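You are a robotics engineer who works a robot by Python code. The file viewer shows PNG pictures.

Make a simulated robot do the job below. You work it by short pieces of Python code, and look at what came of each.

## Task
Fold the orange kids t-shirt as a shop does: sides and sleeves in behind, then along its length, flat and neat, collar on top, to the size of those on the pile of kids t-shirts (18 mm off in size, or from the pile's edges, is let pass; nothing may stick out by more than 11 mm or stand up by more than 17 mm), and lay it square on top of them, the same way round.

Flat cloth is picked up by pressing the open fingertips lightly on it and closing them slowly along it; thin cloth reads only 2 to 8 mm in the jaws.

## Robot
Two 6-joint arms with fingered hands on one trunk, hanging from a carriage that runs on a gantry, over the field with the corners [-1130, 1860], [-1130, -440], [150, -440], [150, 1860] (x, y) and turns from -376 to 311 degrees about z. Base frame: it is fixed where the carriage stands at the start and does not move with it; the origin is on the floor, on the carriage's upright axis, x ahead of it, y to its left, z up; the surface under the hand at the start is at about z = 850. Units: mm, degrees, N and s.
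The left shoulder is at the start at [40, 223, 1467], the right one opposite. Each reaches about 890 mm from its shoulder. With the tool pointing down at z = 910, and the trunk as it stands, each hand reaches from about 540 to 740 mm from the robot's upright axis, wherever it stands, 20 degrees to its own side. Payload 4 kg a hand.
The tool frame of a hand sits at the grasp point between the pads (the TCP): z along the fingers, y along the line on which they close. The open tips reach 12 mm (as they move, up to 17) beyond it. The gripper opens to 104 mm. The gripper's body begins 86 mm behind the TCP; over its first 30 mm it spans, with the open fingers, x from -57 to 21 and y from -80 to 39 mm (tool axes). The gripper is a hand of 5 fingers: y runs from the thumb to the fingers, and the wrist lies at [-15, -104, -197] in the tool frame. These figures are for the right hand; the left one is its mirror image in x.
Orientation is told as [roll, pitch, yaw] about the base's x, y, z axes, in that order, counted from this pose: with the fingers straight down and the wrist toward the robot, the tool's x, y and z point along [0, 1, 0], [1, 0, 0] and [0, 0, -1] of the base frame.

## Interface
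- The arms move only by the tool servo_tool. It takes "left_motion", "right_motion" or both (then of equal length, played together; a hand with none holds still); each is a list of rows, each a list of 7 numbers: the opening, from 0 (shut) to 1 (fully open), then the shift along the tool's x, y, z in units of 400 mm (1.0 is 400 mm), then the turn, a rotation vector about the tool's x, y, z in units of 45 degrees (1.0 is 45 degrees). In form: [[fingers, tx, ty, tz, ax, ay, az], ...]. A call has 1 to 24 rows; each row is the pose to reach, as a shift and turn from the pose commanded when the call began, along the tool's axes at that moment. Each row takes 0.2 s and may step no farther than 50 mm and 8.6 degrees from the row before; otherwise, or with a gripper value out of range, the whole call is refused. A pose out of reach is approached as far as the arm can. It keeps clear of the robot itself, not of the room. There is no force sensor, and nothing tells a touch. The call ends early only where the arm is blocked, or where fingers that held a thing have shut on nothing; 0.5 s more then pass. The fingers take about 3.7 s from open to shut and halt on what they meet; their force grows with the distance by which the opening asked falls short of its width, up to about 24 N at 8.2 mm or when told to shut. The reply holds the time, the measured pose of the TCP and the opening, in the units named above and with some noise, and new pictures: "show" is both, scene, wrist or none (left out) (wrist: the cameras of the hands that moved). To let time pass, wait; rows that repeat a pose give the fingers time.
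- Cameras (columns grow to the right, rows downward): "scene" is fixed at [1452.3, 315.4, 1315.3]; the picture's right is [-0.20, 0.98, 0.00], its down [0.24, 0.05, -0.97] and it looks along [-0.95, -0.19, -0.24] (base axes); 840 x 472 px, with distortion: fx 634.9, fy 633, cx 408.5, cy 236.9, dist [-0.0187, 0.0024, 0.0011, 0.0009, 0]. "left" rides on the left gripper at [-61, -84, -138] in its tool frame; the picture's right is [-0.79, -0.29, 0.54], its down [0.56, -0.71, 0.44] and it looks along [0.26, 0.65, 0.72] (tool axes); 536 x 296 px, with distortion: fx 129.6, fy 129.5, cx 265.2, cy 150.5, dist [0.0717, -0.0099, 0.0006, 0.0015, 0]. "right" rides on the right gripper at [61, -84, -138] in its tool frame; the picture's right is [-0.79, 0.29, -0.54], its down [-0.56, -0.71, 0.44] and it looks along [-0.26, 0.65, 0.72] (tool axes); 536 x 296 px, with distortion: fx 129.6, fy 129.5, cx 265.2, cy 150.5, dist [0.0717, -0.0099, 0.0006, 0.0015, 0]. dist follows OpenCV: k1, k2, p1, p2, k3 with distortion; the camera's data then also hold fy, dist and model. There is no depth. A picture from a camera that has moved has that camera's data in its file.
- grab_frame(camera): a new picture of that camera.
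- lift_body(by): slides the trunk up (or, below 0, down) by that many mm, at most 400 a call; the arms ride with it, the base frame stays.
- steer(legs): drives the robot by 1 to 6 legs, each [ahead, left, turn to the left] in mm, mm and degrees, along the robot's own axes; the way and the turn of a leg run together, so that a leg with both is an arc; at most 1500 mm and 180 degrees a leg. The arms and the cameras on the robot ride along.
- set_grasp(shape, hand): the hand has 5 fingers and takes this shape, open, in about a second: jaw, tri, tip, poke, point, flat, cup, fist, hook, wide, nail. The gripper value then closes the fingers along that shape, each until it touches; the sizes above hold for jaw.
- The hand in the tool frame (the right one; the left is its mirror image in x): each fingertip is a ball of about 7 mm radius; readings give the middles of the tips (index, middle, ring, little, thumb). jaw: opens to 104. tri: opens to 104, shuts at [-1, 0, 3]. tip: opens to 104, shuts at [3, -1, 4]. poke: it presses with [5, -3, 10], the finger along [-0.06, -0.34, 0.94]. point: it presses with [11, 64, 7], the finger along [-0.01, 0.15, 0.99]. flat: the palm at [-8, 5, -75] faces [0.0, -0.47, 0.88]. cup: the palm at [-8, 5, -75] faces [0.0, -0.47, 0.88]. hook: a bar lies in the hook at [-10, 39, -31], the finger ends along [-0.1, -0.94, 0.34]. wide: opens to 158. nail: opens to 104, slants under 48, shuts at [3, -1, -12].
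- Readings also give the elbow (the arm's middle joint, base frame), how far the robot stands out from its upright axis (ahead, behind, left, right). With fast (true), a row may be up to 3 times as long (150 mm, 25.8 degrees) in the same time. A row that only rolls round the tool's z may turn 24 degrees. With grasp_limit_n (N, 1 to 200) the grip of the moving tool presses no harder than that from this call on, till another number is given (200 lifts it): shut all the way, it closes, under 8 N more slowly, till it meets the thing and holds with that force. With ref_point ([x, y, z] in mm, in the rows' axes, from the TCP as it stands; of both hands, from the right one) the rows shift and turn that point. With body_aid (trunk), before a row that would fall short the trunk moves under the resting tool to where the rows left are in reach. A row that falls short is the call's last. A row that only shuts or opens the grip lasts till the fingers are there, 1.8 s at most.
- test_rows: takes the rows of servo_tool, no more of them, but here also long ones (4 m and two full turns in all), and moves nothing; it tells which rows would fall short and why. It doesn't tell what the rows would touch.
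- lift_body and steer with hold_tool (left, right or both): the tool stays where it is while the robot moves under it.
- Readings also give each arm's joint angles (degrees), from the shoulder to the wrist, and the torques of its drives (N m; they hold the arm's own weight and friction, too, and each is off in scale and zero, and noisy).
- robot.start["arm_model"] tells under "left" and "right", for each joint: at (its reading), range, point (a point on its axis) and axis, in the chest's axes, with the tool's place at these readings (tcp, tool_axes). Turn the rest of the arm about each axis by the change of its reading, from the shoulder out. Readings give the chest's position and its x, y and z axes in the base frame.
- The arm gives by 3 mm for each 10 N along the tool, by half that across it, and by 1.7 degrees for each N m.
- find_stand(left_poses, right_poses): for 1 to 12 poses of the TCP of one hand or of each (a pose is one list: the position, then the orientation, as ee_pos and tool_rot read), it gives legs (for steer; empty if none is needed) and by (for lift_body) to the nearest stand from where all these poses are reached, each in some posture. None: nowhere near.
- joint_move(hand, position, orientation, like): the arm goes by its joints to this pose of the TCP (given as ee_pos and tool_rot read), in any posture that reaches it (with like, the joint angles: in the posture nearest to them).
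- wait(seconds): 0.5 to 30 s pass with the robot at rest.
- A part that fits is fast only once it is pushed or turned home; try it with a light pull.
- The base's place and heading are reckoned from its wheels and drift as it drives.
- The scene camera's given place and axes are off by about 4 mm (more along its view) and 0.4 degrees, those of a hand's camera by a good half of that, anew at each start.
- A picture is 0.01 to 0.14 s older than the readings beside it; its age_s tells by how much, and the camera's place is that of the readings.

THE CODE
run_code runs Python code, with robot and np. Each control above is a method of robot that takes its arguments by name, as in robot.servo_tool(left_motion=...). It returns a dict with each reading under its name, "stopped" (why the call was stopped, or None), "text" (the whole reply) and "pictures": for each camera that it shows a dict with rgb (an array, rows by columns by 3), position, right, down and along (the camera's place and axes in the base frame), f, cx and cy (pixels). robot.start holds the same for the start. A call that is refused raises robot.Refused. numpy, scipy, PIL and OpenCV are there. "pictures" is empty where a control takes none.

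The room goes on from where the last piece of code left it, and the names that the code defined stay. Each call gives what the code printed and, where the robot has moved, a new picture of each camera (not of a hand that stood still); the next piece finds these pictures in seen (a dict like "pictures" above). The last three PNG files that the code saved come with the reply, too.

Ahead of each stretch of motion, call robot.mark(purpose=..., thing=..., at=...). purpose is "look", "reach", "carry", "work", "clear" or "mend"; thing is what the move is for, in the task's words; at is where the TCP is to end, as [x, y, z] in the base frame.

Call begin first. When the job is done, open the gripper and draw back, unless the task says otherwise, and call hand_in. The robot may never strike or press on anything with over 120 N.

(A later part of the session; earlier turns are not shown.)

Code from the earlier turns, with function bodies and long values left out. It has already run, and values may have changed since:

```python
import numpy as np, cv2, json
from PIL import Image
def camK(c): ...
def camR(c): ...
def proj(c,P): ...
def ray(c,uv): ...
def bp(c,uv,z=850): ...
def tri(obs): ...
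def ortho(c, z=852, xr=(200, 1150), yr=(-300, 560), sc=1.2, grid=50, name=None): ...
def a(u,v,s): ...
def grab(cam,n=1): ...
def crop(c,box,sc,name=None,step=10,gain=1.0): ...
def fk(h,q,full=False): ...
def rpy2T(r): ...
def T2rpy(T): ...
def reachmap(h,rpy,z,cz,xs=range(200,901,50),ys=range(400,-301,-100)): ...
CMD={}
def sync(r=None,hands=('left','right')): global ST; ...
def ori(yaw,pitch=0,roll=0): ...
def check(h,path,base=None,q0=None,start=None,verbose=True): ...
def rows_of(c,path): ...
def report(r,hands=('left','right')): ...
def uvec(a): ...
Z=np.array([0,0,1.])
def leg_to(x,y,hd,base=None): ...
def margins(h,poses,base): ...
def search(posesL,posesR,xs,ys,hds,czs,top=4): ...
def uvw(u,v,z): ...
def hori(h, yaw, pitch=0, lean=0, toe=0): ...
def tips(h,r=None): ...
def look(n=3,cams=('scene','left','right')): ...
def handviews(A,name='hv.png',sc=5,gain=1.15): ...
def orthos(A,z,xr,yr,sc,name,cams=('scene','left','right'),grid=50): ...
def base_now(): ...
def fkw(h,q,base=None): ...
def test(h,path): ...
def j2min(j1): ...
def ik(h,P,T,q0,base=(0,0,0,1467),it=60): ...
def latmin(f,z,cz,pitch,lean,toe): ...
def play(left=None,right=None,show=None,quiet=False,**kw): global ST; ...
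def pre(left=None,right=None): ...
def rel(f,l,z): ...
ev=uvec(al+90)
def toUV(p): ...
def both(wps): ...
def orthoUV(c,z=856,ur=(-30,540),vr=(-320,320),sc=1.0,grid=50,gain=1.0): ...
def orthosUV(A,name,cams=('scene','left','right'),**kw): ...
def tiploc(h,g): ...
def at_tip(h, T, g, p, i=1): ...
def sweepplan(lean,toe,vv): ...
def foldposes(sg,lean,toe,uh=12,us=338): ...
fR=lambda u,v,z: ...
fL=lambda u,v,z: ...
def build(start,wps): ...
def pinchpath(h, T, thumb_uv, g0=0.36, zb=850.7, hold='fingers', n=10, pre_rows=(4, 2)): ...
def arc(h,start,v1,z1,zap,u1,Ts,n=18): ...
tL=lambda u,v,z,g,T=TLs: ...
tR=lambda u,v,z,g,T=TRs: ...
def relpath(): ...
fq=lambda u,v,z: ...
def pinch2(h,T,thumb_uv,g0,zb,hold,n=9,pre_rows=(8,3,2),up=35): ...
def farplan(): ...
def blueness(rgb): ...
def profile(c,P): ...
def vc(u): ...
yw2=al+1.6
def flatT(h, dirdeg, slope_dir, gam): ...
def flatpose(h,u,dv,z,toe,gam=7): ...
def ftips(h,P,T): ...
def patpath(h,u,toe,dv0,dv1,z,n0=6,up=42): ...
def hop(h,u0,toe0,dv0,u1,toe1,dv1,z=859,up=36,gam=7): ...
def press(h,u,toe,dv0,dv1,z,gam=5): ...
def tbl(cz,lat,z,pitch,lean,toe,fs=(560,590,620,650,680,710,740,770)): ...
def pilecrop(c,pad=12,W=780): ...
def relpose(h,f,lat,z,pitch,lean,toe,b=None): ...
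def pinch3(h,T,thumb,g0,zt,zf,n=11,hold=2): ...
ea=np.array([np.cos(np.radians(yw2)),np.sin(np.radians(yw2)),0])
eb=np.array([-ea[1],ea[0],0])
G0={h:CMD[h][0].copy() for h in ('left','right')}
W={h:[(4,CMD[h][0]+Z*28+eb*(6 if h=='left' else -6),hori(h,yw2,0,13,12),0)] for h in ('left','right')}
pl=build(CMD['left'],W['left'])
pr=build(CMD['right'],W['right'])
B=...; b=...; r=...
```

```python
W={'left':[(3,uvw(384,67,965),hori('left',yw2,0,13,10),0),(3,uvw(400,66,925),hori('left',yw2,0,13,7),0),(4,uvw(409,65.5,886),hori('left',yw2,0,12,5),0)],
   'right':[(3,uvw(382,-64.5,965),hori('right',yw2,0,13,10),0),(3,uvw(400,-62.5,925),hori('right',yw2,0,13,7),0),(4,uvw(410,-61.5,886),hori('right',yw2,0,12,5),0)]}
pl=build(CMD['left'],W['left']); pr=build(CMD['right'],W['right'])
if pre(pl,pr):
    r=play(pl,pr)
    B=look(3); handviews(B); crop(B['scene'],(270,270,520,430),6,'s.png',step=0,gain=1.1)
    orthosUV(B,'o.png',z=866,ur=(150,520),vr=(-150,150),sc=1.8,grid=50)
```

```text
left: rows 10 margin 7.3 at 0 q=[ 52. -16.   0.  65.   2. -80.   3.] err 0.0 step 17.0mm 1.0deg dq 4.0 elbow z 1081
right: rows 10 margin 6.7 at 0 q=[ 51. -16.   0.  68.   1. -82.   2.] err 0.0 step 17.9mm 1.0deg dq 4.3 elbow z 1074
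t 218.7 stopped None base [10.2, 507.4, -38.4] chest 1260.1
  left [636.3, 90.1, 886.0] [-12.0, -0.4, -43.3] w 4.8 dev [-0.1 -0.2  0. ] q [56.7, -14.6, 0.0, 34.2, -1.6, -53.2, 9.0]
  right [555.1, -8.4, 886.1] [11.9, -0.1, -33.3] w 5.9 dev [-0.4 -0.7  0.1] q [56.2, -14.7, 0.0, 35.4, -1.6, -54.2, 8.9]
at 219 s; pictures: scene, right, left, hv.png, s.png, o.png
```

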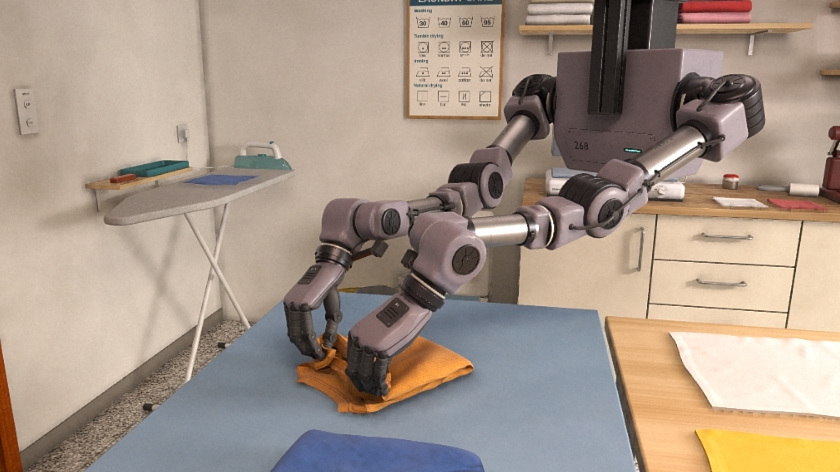

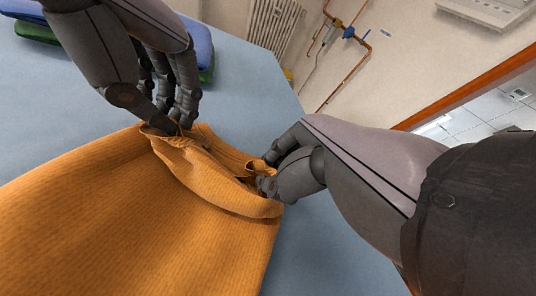

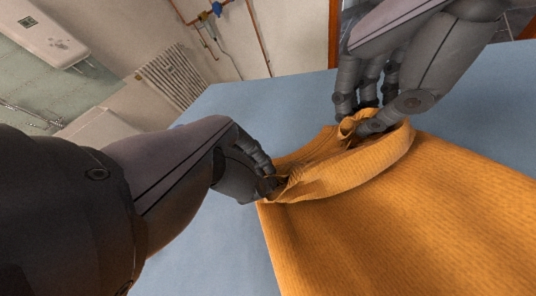

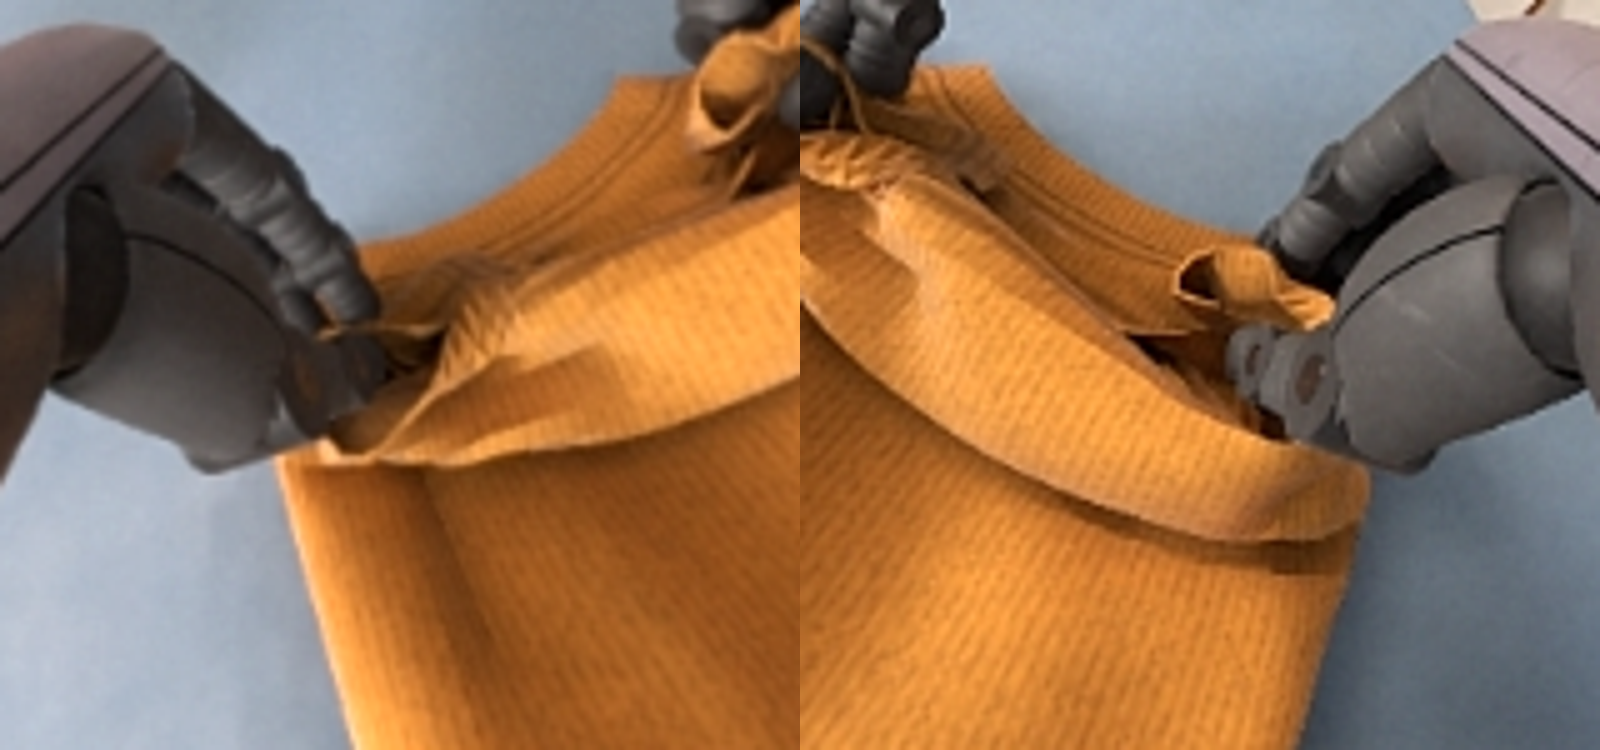

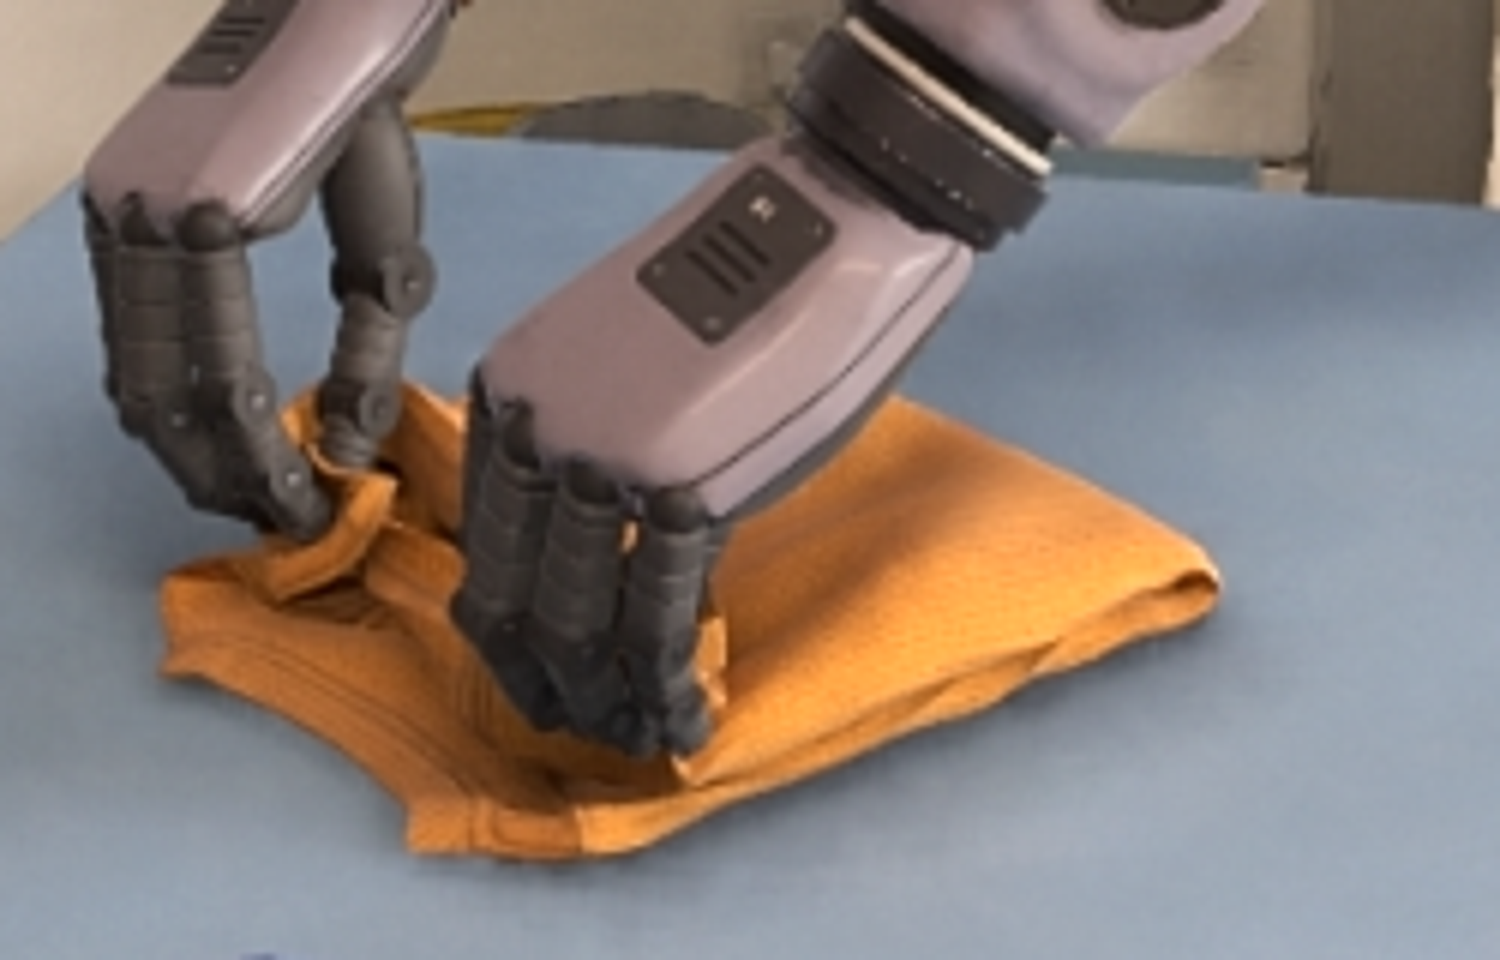

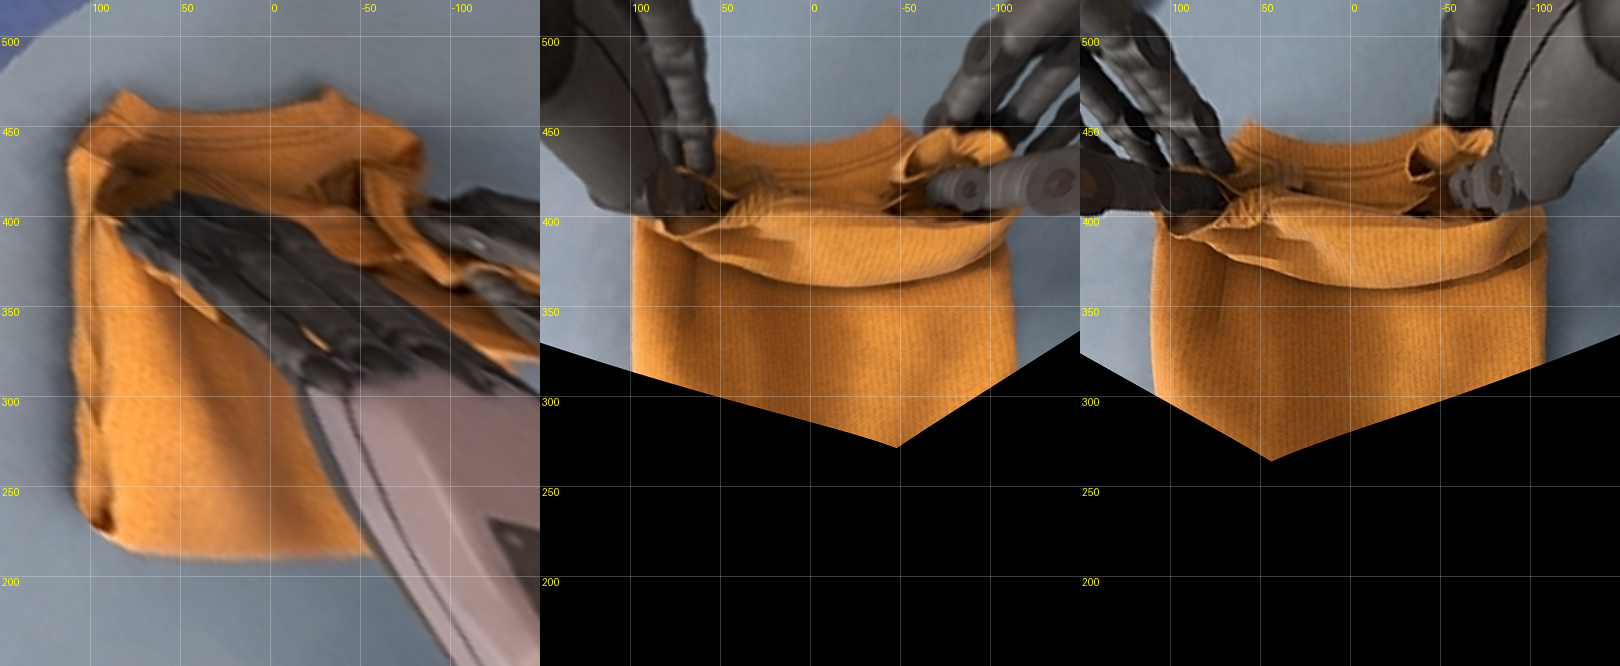

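```python
W={}
for h in ('left','right'):
    t=toUV(tips(h)[4]-Z*7); print(h,t.round(1)); dv=0 if h=='left' else 4
    def bythumb(u,v,z,T,g): return uvw(u,v,z+7)-T@tiploc(h,g)[4]
    T1=hori(h,yw2,7,11,5); T2=hori(h,yw2,17,9,5); T3=hori(h,yw2,14,10,8)
    W[h]=[(1,CMD[h][0]+ev*dv if len(ev)==3 else CMD[h][0]+np.r_[ev,0]*dv,CMD[h][1],0.0),(5,bythumb(t[0]+1,t[1]+dv,875,T1,0.3),T1,0.3),(5,bythumb(t[0]+32,t[1]+dv,873,T2,0.4),T2,0.4),(2,bythumb(t[0]+35,t[1]+dv,900,T2,0.4),T2,0.4),(4,bythumb(t[0]+10,t[1]+dv+(15 if h=='left' else -15),965,T3,0.4),T3,0.4)]
pl=build(CMD['left'],W['left']); pr=build(CMD['right'],W['right'])
if pre(pl,pr):
    r=play(pl,pr)
    B=look(3); handviews(B); crop(B['scene'],(270,300,520,430),6,'s.png',step=0,gain=1.1)
    orthosUV(B,'o.png',z=866,ur=(150,520),vr=(-150,150),sc=1.8,grid=50)
```

```text
left [401.8  65.4 876.2]
right [405.7 -61.8 878.2]
left: rows 17 margin 8.0 at 12 q=[ 59. -15.   0.  28.  -7. -33.   9.] err 0.0 step 20.9mm 2.0deg dq 8.0 elbow z 1091
right: rows 17 margin 7.6 at 3 q=[ 55. -15.   0.  35.  -3. -49.   9.] err 0.0 step 20.9mm 2.0deg dq 8.3 elbow z 1091
t 222.7 stopped None base [10.2, 507.4, -38.4] chest 1260.1
  left [666.5, 81.0, 981.5] [-10.1, -14.0, -46.3] w 41.8 dev [-0.6  0.2 -0.2] q [54.3, -14.4, 0.0, 51.9, -0.2, -55.7, 2.1]
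  right [574.9, -34.3, 981.9] [9.7, -14.1, -30.3] w 40.3 dev [-0.7 -0.3  0.2] q [54.3, -14.9, 0.0, 51.8, -1.0, -55.4, 2.2]
at 223 s; pictures: scene, right, left, hv.png, s.png, o.png
```

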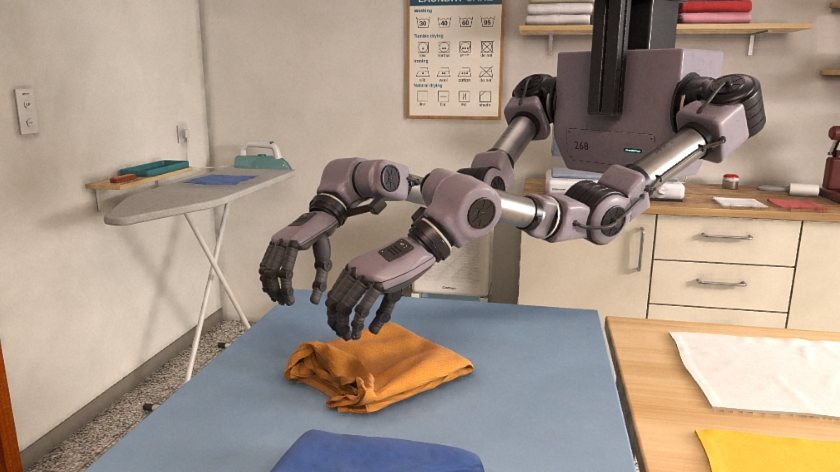

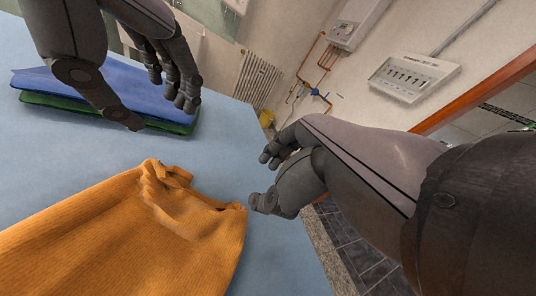

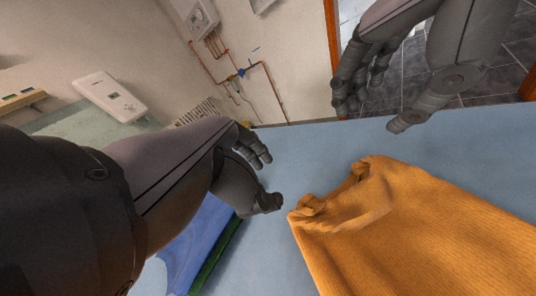

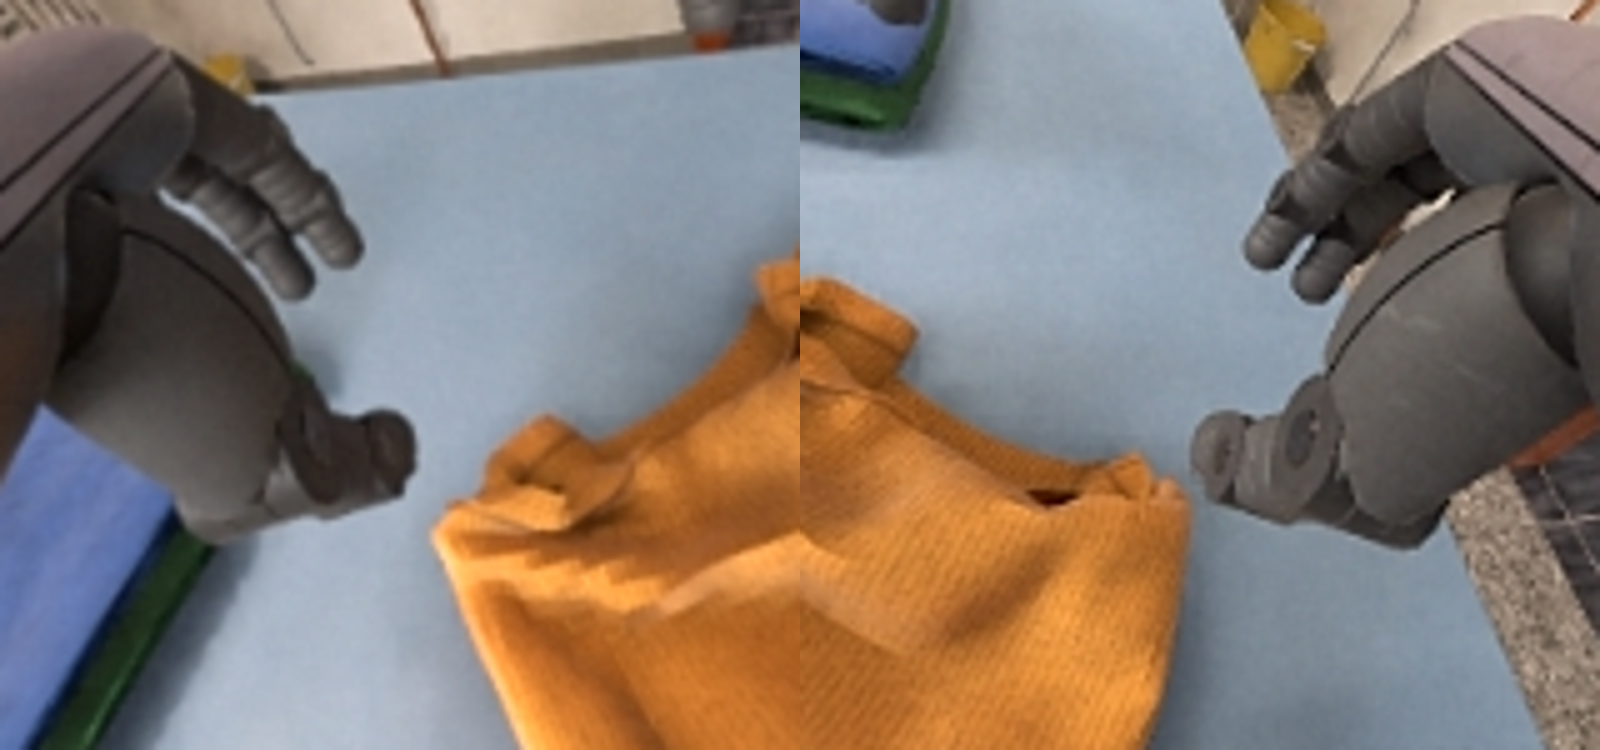

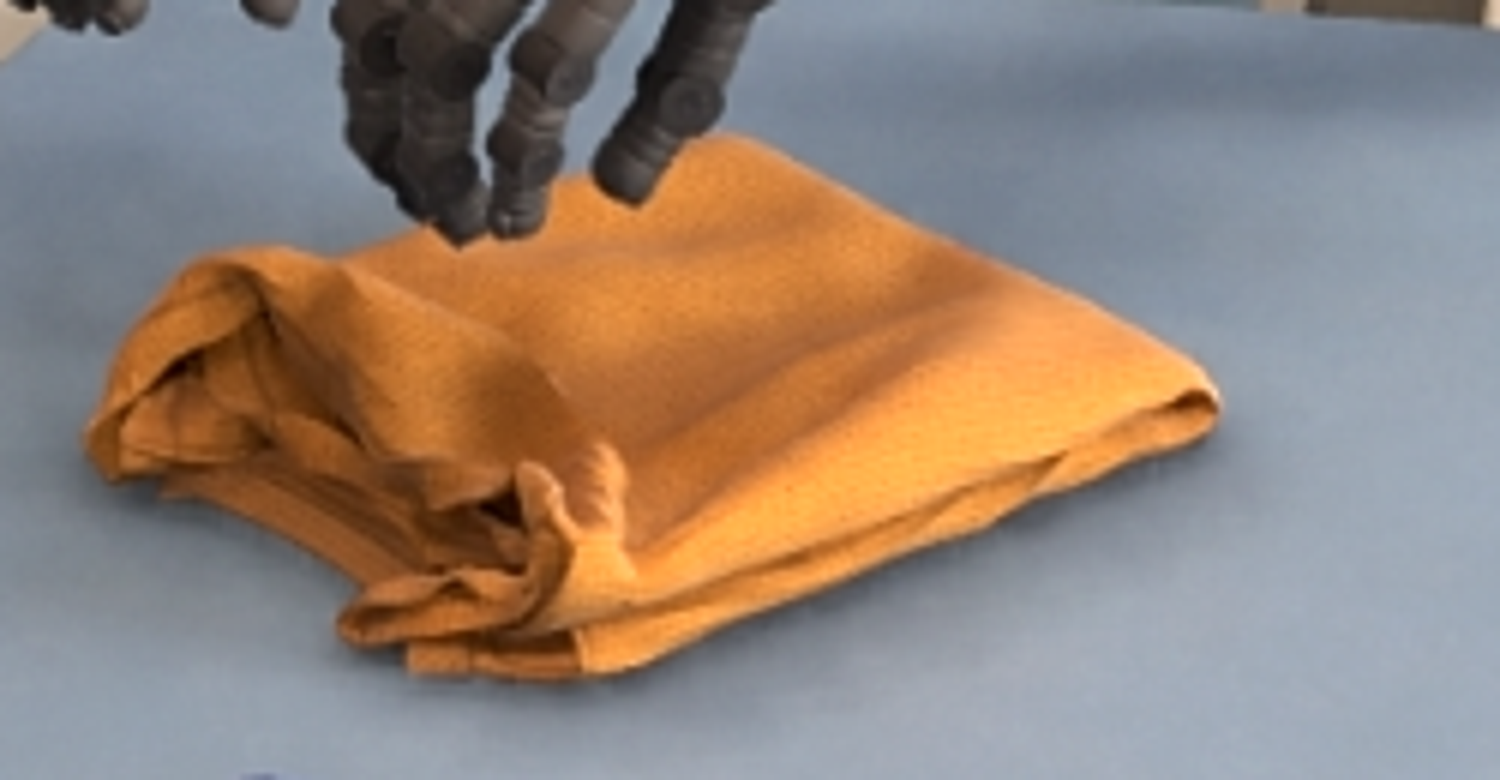

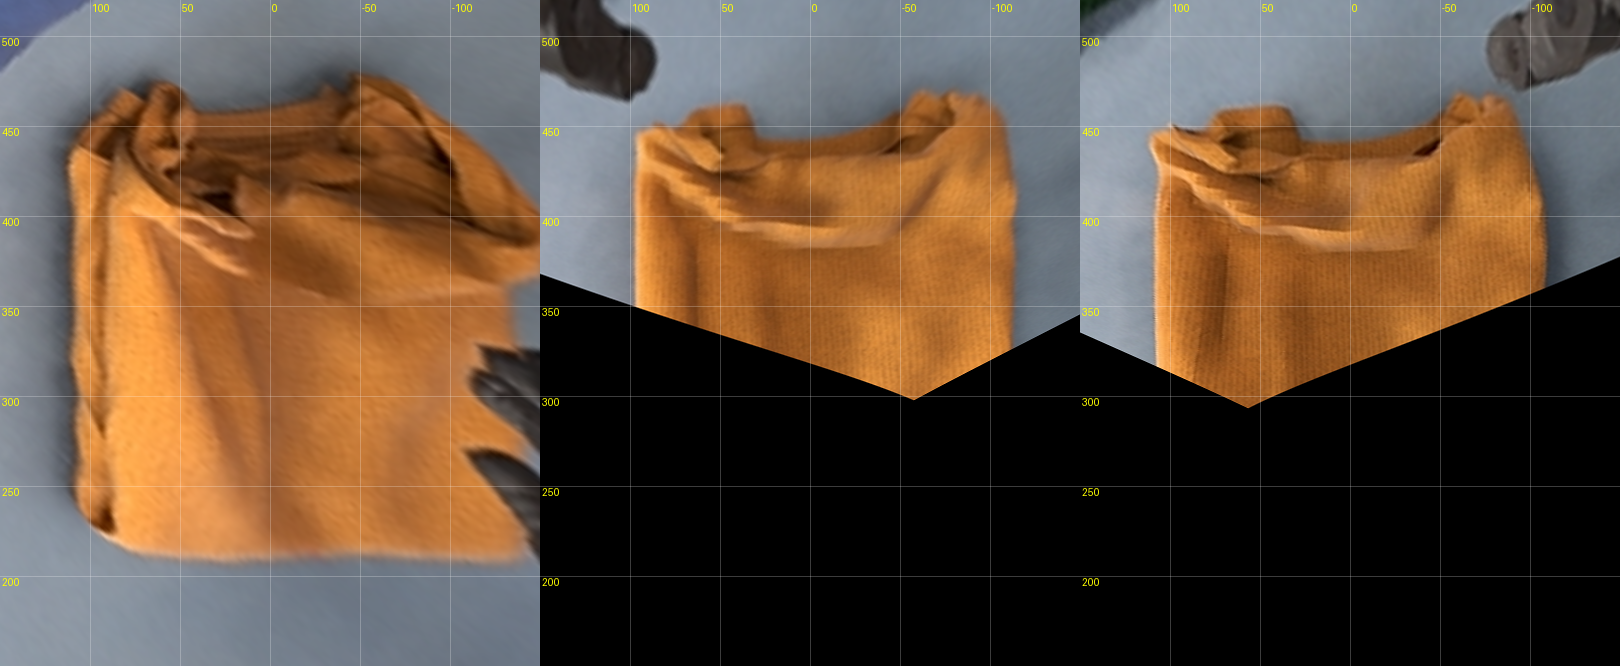

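```python
A8=look(5)
a_=crop(A8['left'],(280,140,480,296),4,step=0,gain=1.2); b_=crop(A8['right'],(60,140,260,296),4,step=0,gain=1.2)
o=Image.new('RGB',(a_.width*2,b_.height)); o.paste(a_,(0,0)); o.paste(b_,(a_.width,0)); o.save('hv.png')
def sweep(c1,c2,grid_fn,zs,win=9,hp=3.0):
    # plane sweep; grid_fn(z) -> HxWx3 points
    S=[]
    g=[c['rgb'].astype(np.float32).mean(2) for c in (c1,c2)]
    for z in zs:
        P=grid_fn(z); I=[]
        for c,gi in zip((c1,c2),g):
            uv=proj(c,P).astype(np.float32); im=cv2.remap(gi,uv[...,0],uv[...,1],cv2.INTER_CUBIC); im=np.log(np.maximum(im,5)); I.append(im-cv2.GaussianBlur(im,(0,0),hp))
        f=lambda a: cv2.GaussianBlur(a,(0,0),win)
        S.append(f(I[0]*I[1])/np.sqrt(f(I[0]**2)*f(I[1]**2)+1e-12))
    S=np.array(S); return np.array(zs)[S.argmax(0)],S.max(0)
U,V=np.meshgrid(np.arange(480,300,-1.),np.arange(120,-120,-1.),indexing='ij')
o0=uvw(0,0,0); du=uvw(1,0,0)-o0; dv_=uvw(0,1,0)-o0
gf=lambda z: o0+U[...,None]*du+V[...,None]*dv_+Z*z
Hm,Sc=sweep(A8['left'],A8['right'],gf,np.arange(850,925,1.),win=6,hp=4)
print('v   ',*[f'{v:5d}' for v in range(100,-101,-20)])
for u in range(460,320,-10): print(u,' ',*[(f'{Hm[480-u,120-v]-850:5.0f}' if Sc[480-u,120-v]>0.55 else '    .') for v in range(100,-101,-20)])
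```

```text
v      100    80    60    40    20     0   -20   -40   -60   -80  -100
460       .     .    31    13    12     7     1    11     .     .     .
450       .     .    34    13    12     9     9     .     .     .     .
440       .     .     .     .    17    16    23    20     .     .     .
430       .     .     .     .    28    23    29    21     .     .     .
420       .    47    47    33    32    29    31    23     .     .     .
410      37    39    46    35    33    33     .     .     .     .     .
400      38    36    43    42     .     .     .     .    40     .    32
390      39    40    39    46    52    53     .    31     .     .     .
380      39     .    27    43    57    63     .     .     .     .     .
370      39     .    28     .    46    66     .     .     .     .     .
360       .     .    29     .     .     .     .     .     .     .     .
350       .     .     .     .     .     .     .     .     .     .     .
340       .     .     .     .     .     .     .     .     .     .     .
330       .     .     .     .     .     .     .     .     .     .     .
at 223 s; pictures: hv.png
```

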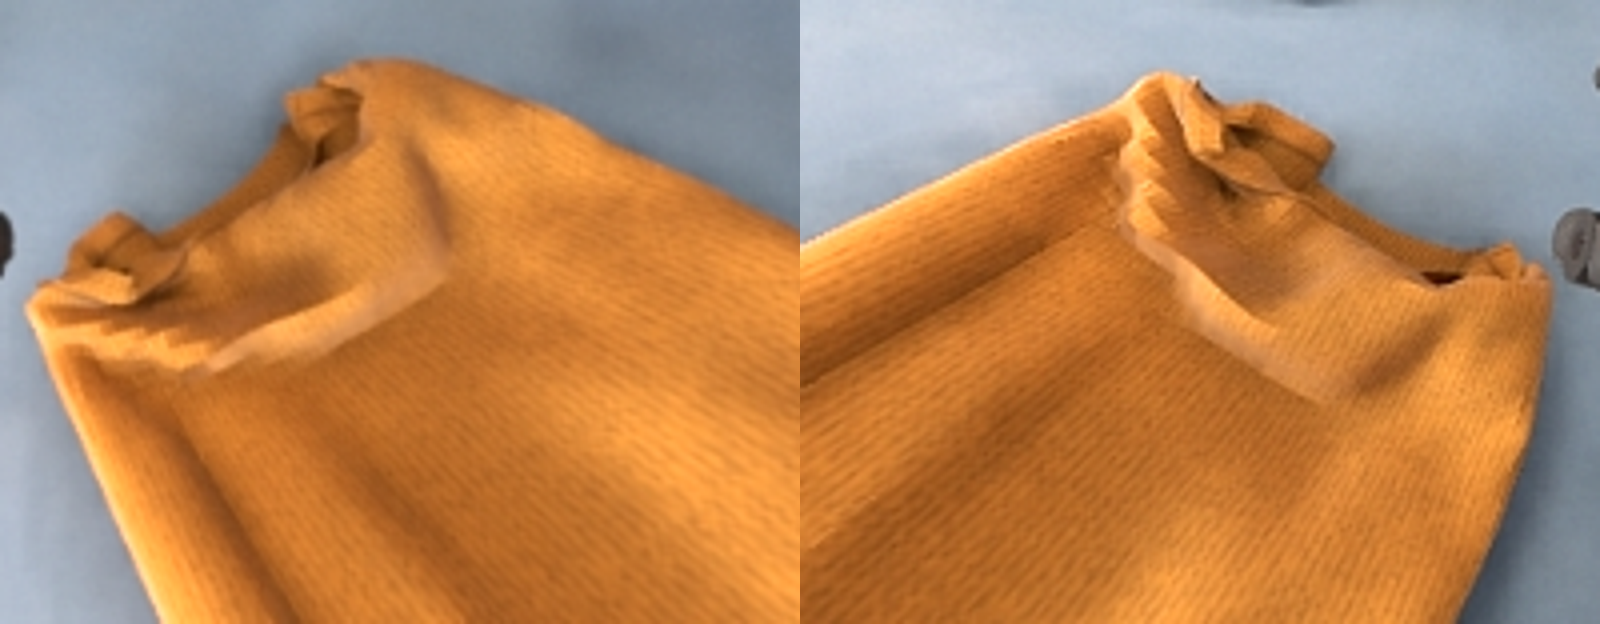

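```python
robot.mark(purpose="mend",thing="hem of the orange kids t-shirt, smooth the pleat",at=[float(x) for x in uvw(360,50,885)])
W={'left':[(5,uvw(345,62,965),hori('left',yw2,-4,13,14),0.22)],'right':[(5,uvw(347,-66,965),hori('right',yw2,-4,13,14),0.22)]}
pl=build(CMD['left'],W['left']); pr=build(CMD['right'],W['right'])
if pre(pl,pr):
    r=play(pl,pr)
    A9=look(5); crop(A9['scene'],(270,300,520,430),6,'s.png',step=0,gain=1.1)
    orthosUV(A9,'o.png',z=875,ur=(170,500),vr=(-140,140),sc=2.8,grid=20,cams=('left','right'))
    a_=crop(A9['left'],(250,90,500,296),3,step=0,gain=1.2); b_=crop(A9['right'],(40,90,290,296),3,step=0,gain=1.2)
    o=Image.new('RGB',(a_.width*2,b_.height)); o.paste(a_,(0,0)); o.paste(b_,(a_.width,0)); o.save('hv.png')
    print([toUV(np.array(A9[k]['position'])).round(0) for k in ('left','right')])
```

```text
left: rows 5 margin 6.2 at 3 q=[ 49. -16.   0.  66.   1. -79.   1.] err 0.0 step 23.9mm 3.9deg dq 6.4 elbow z 1066
right: rows 5 margin 6.1 at 3 q=[ 49. -16.   0.  66.   1. -80.   0.] err 0.0 step 24.0mm 3.9deg dq 6.5 elbow z 1064
t 224.1 stopped None base [10.2, 507.4, -38.4] chest 1260.1
  left [584.7, 128.8, 965.1] [-13.1, 4.0, -52.5] w 25.5 dev [-0.4  0.1  0.1] q [49.2, -16.4, 0.0, 65.8, 2.4, -83.4, 0.5]
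  right [504.4, 29.3, 965.1] [12.8, 3.8, -24.4] w 25.2 dev [ 0.  -0.1  0.1] q [48.8, -16.2, 0.0, 66.7, 2.2, -83.6, 0.3]
[array([ 268.,   50., 1118.]), array([ 269.,  -58., 1119.])]
at 224 s; pictures: scene, right, left, s.png, o.png, hv.png
```

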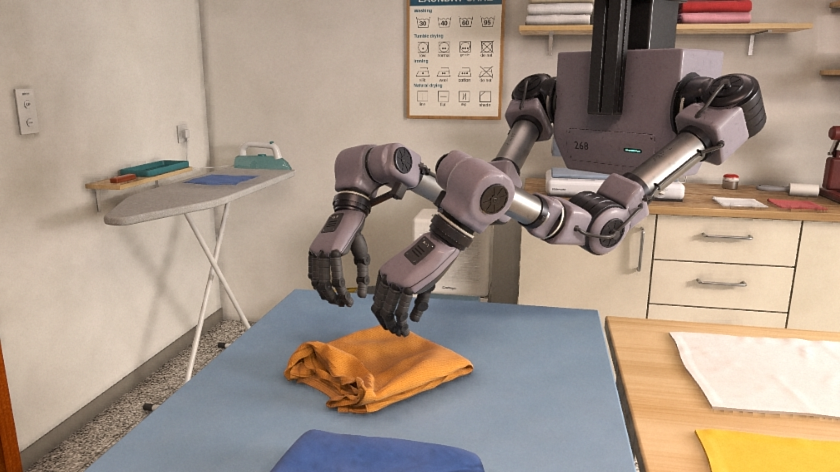

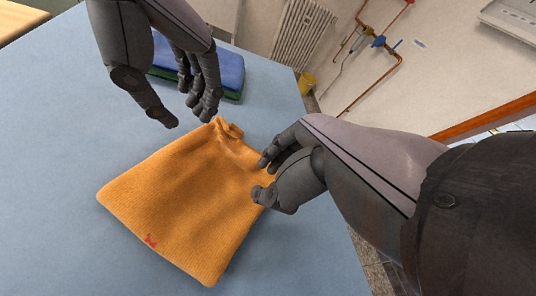

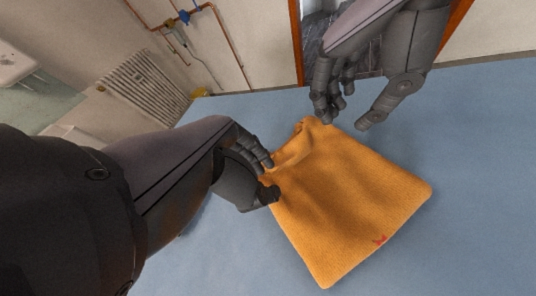

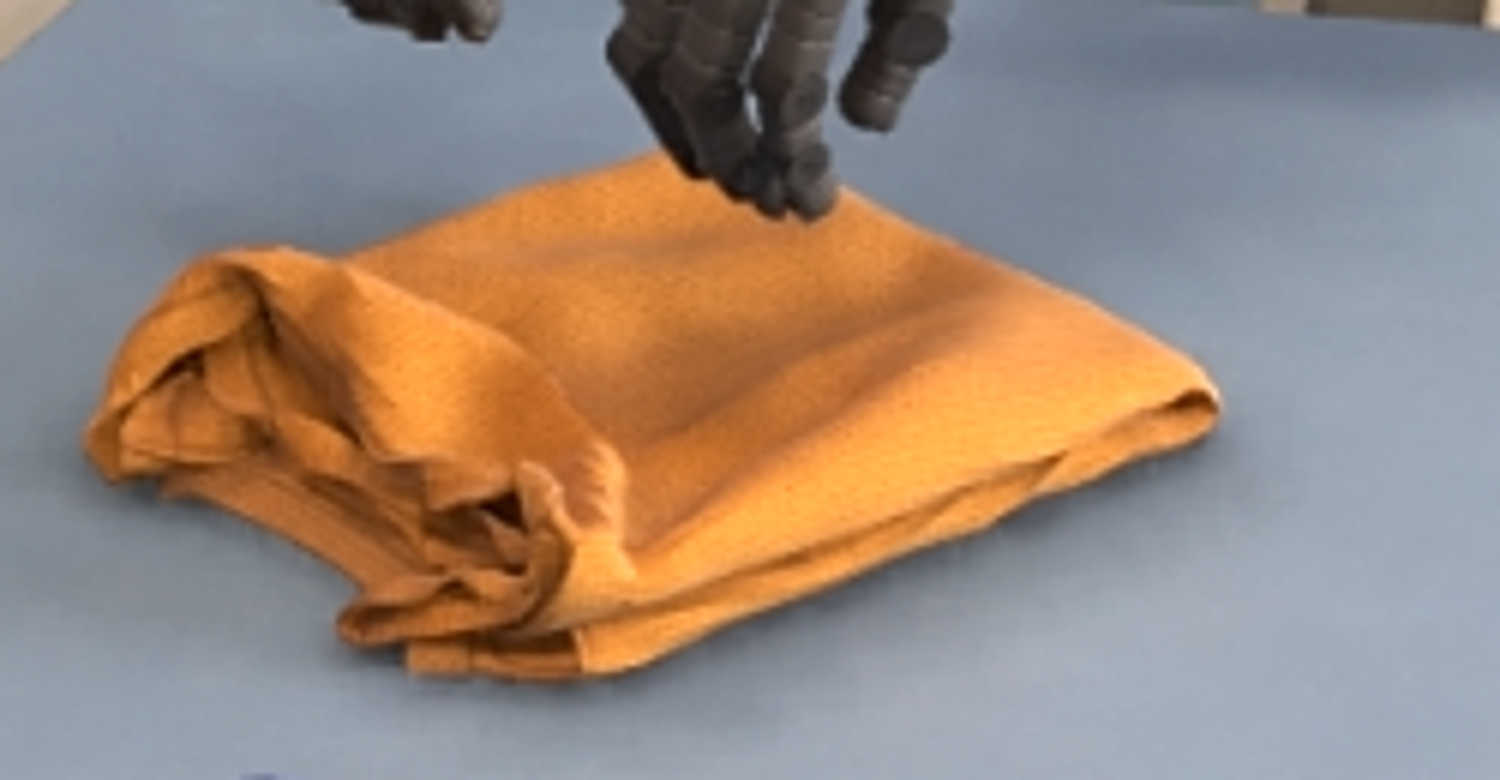

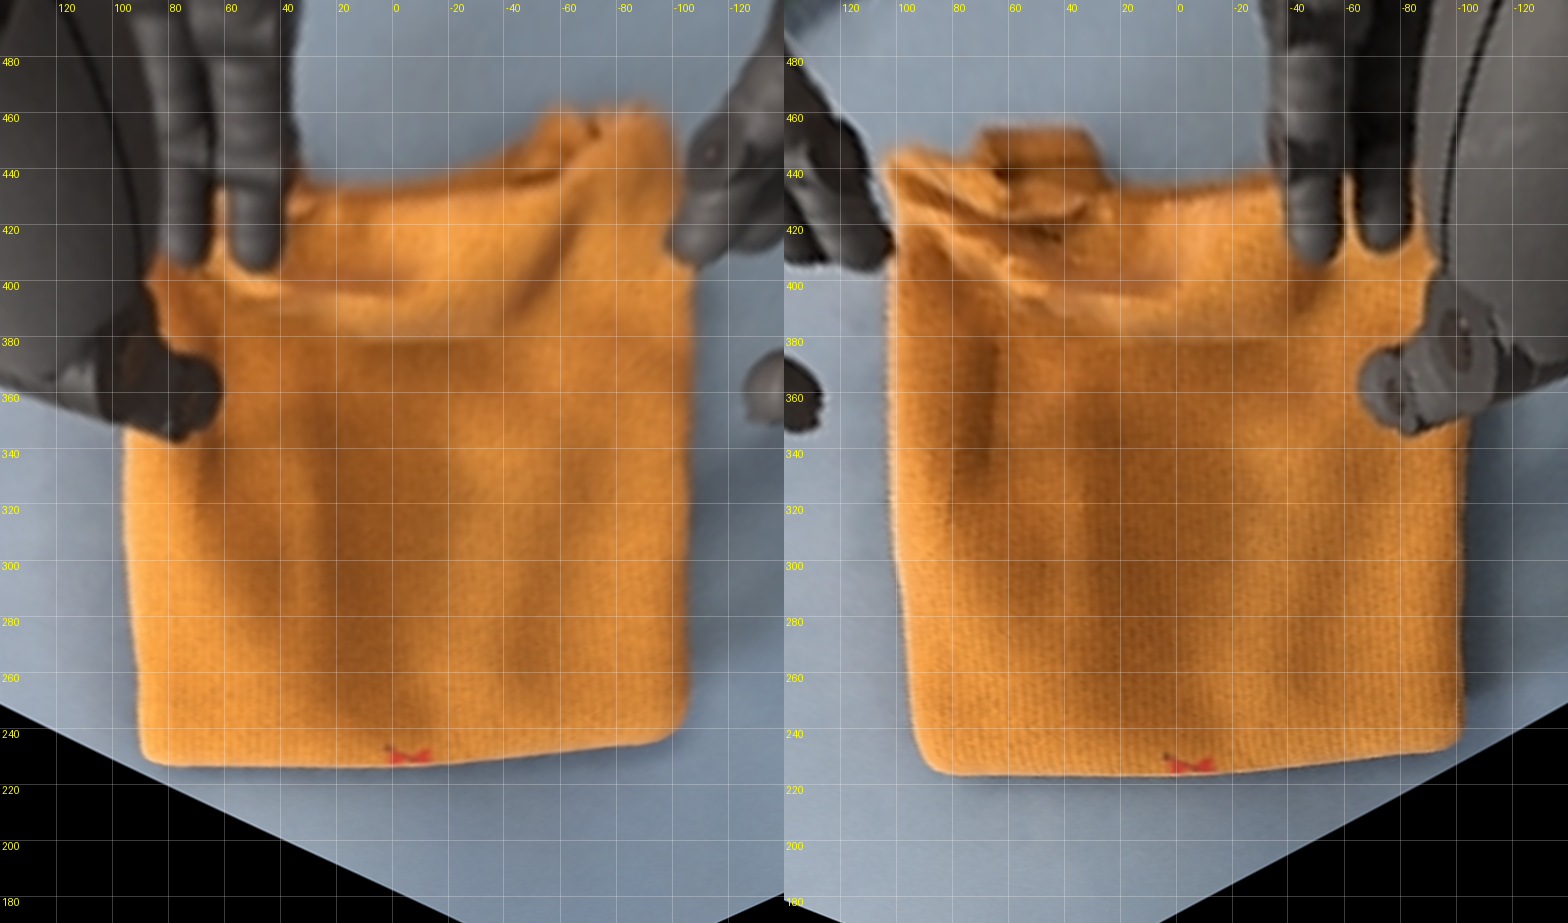

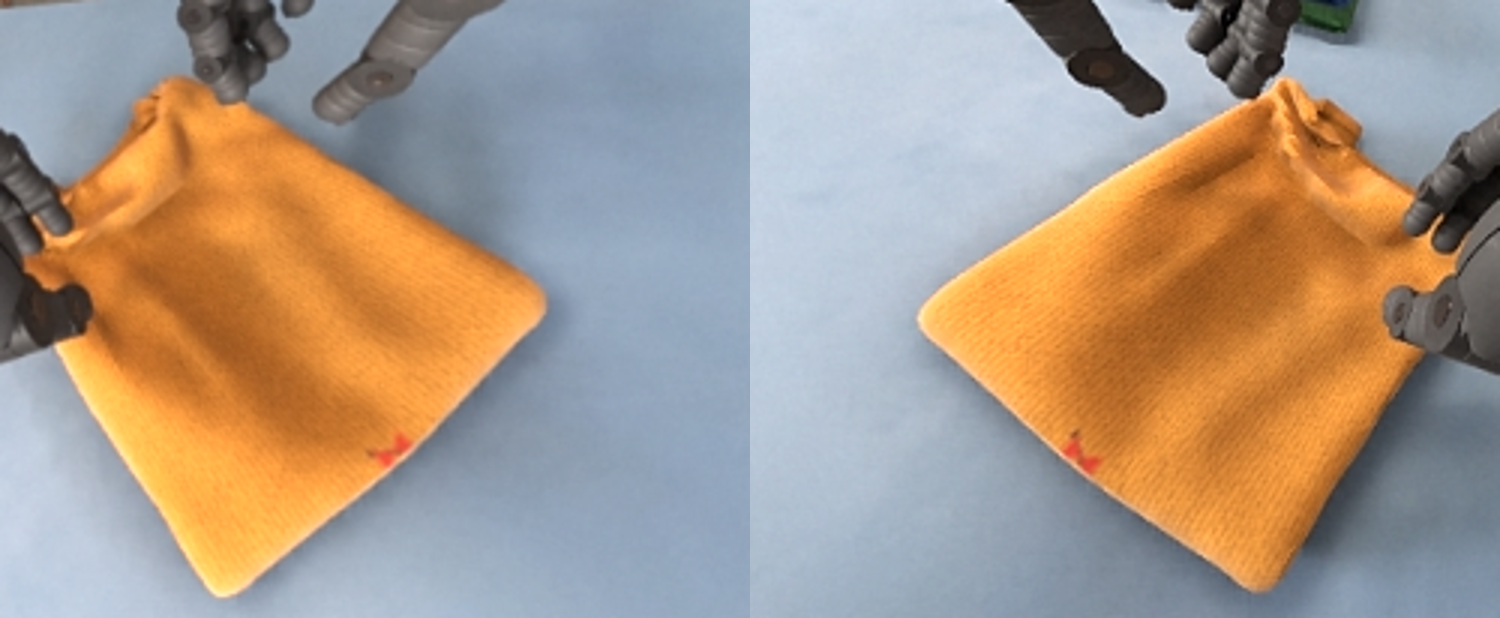

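```python
def flatpose2(h,u,dv,z,toe,gam=3,nose=0):
    sg=1 if h=='left' else -1
    # plane falls by gam toward the middle and by nose toward the collar
    sl=np.array([np.tan(np.radians(nose)),-sg*np.tan(np.radians(gam))])
    T=flatT(h,yw2-sg*toe,yw2+np.degrees(np.arctan2(sl[1],sl[0])),np.degrees(np.arctan(np.linalg.norm(sl)))); C=np.array([20*sg,59,-36.4])
    return uvw(u,vc(u)-2+sg*dv,z)-T@C,T
W={}
for h in ('left','right'):
    w=[(4,)+flatpose2(h,300,85,950,32,1,22),(4,)+flatpose2(h,312,68,898,36,1,10),(2,)+flatpose2(h,328,66,887,36,1,8),(5,)+flatpose2(h,390,66,885,33,1,8),(5,)+flatpose2(h,445,66,880,28,1,8),(3,)+flatpose2(h,440,70,925,28,1,10)]
    W[h]=[x+(1.0,) for x in w]
    for k in (2,4): print(h,np.round([toUV(p-Z*7) for p in ftips(h,*w[k][1:3])],0).tolist())
pl=build(CMD['left'],W['left']); pr=build(CMD['right'],W['right'])
print(pre(pl,pr))
for h in ('left','right'): print(h,np.round([toUV(p-Z*7) for p in ftips(h,*CMD[h][:2])],0).tolist())
```

```text
left [[340.0, 12.0, 885.0], [364.0, 27.0, 882.0], [370.0, 52.0, 881.0], [362.0, 88.0, 880.0], [290.0, 15.0, 894.0]]
left [[464.0, 17.0, 877.0], [485.0, 36.0, 874.0], [488.0, 61.0, 874.0], [475.0, 95.0, 873.0], [414.0, 14.0, 886.0]]
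right [[337.0, -17.0, 885.0], [362.0, -32.0, 882.0], [369.0, -56.0, 881.0], [363.0, -92.0, 880.0], [288.0, -24.0, 894.0]]
right [[461.0, -16.0, 877.0], [484.0, -33.0, 874.0], [488.0, -59.0, 874.0], [476.0, -93.0, 873.0], [411.0, -15.0, 886.0]]
left: rows 23 margin -3.3 at 4 q=[ 21. -16.   0.  99.  13. -80. -23.] err 0.0 step 38.2mm 4.5deg dq 11.3 elbow z 952
right: rows 23 margin -3.1 at 4 q=[ 20. -15.   0. 100.  14. -81. -23.] err 0.0 step 39.2mm 4.5deg dq 11.5 elbow z 950
left hand would fall short row 3, 4, 5, 6, 7, 8, 9, 10, 11, 12, 13, 14 (row 3: the arm would meet the robot's body; short by 34.0 mm and 4.0 degrees; another posture of the arm reaches the last pose; with body_aid the robot looks for a place from which the rows are in reach)
right hand would fall short row 3, 4, 5, 6, 7, 8, 9, 10, 11, 12, 13 (row 3: the arm would meet the robot's body; short by 20.0 mm and 2.0 degrees; another posture of the arm reaches the last pose; with body_aid the robot looks for a place from which the rows are in reach)
False
left [[438.0, 31.0, 979.0], [452.0, 53.0, 967.0], [450.0, 79.0, 967.0], [431.0, 110.0, 972.0], [399.0, 20.0, 1009.0]]
right [[438.0, -30.0, 979.0], [454.0, -51.0, 967.0], [453.0, -77.0, 967.0], [436.0, -109.0, 972.0], [398.0, -21.0, 1009.0]]
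at 224 s; pictures: scene
```

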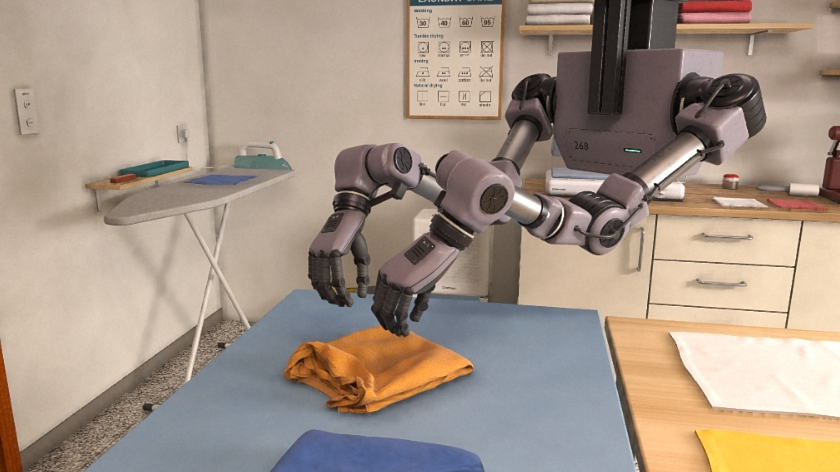

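```python
W={}
for h in ('left','right'):
    w=[(5,)+flatpose2(h,312,88,945,46,4,18),(4,)+flatpose2(h,322,72,900,50,4,10),(2,)+flatpose2(h,337,69,889,48,4,8),(5,)+flatpose2(h,392,67,887,40,4,8),(5,)+flatpose2(h,445,67,882,30,4,8),(3,)+flatpose2(h,432,74,935,32,4,14)]
    W[h]=[x+(1.0,) for x in w]
    for k in (2,3,4): print(h,np.round([toUV(p-Z*7) for p in ftips(h,*w[k][1:3])],0).tolist())
pl=build(CMD['left'],W['left']); pr=build(CMD['right'],W['right'])
if pre(pl,pr):
    r=robot.set_grasp(shape='flat',hand='left'); r=robot.set_grasp(shape='flat',hand='right'); ST=r
    CMD['left'][2]=1.0; CMD['right'][2]=1.0
    pl=build(CMD['left'],W['left']); pr=build(CMD['right'],W['right'])
    r=play(pl,pr)
    B=look(3); crop(B['scene'],(270,300,520,430),6,'s.png',step=0,gain=1.1)
    orthosUV(B,'o.png',z=872,ur=(170,500),vr=(-140,140),sc=2.8,grid=20,cams=('left','right'))
```

```text
left [[338.0, 14.0, 885.0], [365.0, 24.0, 882.0], [376.0, 47.0, 883.0], [375.0, 84.0, 882.0], [290.0, 27.0, 895.0]]
left [[400.0, 14.0, 882.0], [425.0, 27.0, 880.0], [433.0, 52.0, 881.0], [427.0, 88.0, 881.0], [351.0, 21.0, 892.0]]
left [[462.0, 17.0, 876.0], [484.0, 35.0, 874.0], [488.0, 60.0, 876.0], [476.0, 95.0, 877.0], [412.0, 15.0, 885.0]]
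right [[335.0, -19.0, 885.0], [362.0, -28.0, 882.0], [375.0, -50.0, 883.0], [376.0, -87.0, 882.0], [288.0, -36.0, 895.0]]
right [[397.0, -16.0, 882.0], [423.0, -28.0, 880.0], [432.0, -52.0, 881.0], [429.0, -89.0, 881.0], [348.0, -26.0, 892.0]]
right [[459.0, -16.0, 876.0], [482.0, -33.0, 874.0], [488.0, -58.0, 876.0], [478.0, -93.0, 877.0], [409.0, -17.0, 885.0]]
left: rows 24 margin 5.1 at 1 q=[ 39. -14.   0.  81.  11. -86. -13.] err 0.0 step 29.1mm 6.3deg dq 8.1 elbow z 964
right: rows 24 margin 5.2 at 1 q=[ 38. -14.   0.  82.  12. -86. -13.] err 0.0 step 29.9mm 6.3deg dq 8.3 elbow z 962
t 231.2 stopped None base [10.2, 507.4, -38.4] chest 1260.1
  left [620.0, 118.9, 886.3] [-4.0, -14.2, -68.3] w 0.0 dev [-0.5  0.  -0.5] q [41.9, -11.5, 0.0, 61.9, 16.8, -59.3, -27.6]
  right [518.8, -2.7, 887.1] [3.9, -14.1, -8.2] w 0.0 dev [-0.5 -0.5  0.3] q [41.1, -11.1, 0.0, 63.7, 17.2, -60.4, -27.8]
at 231 s; pictures: scene, right, left, s.png, o.png
```

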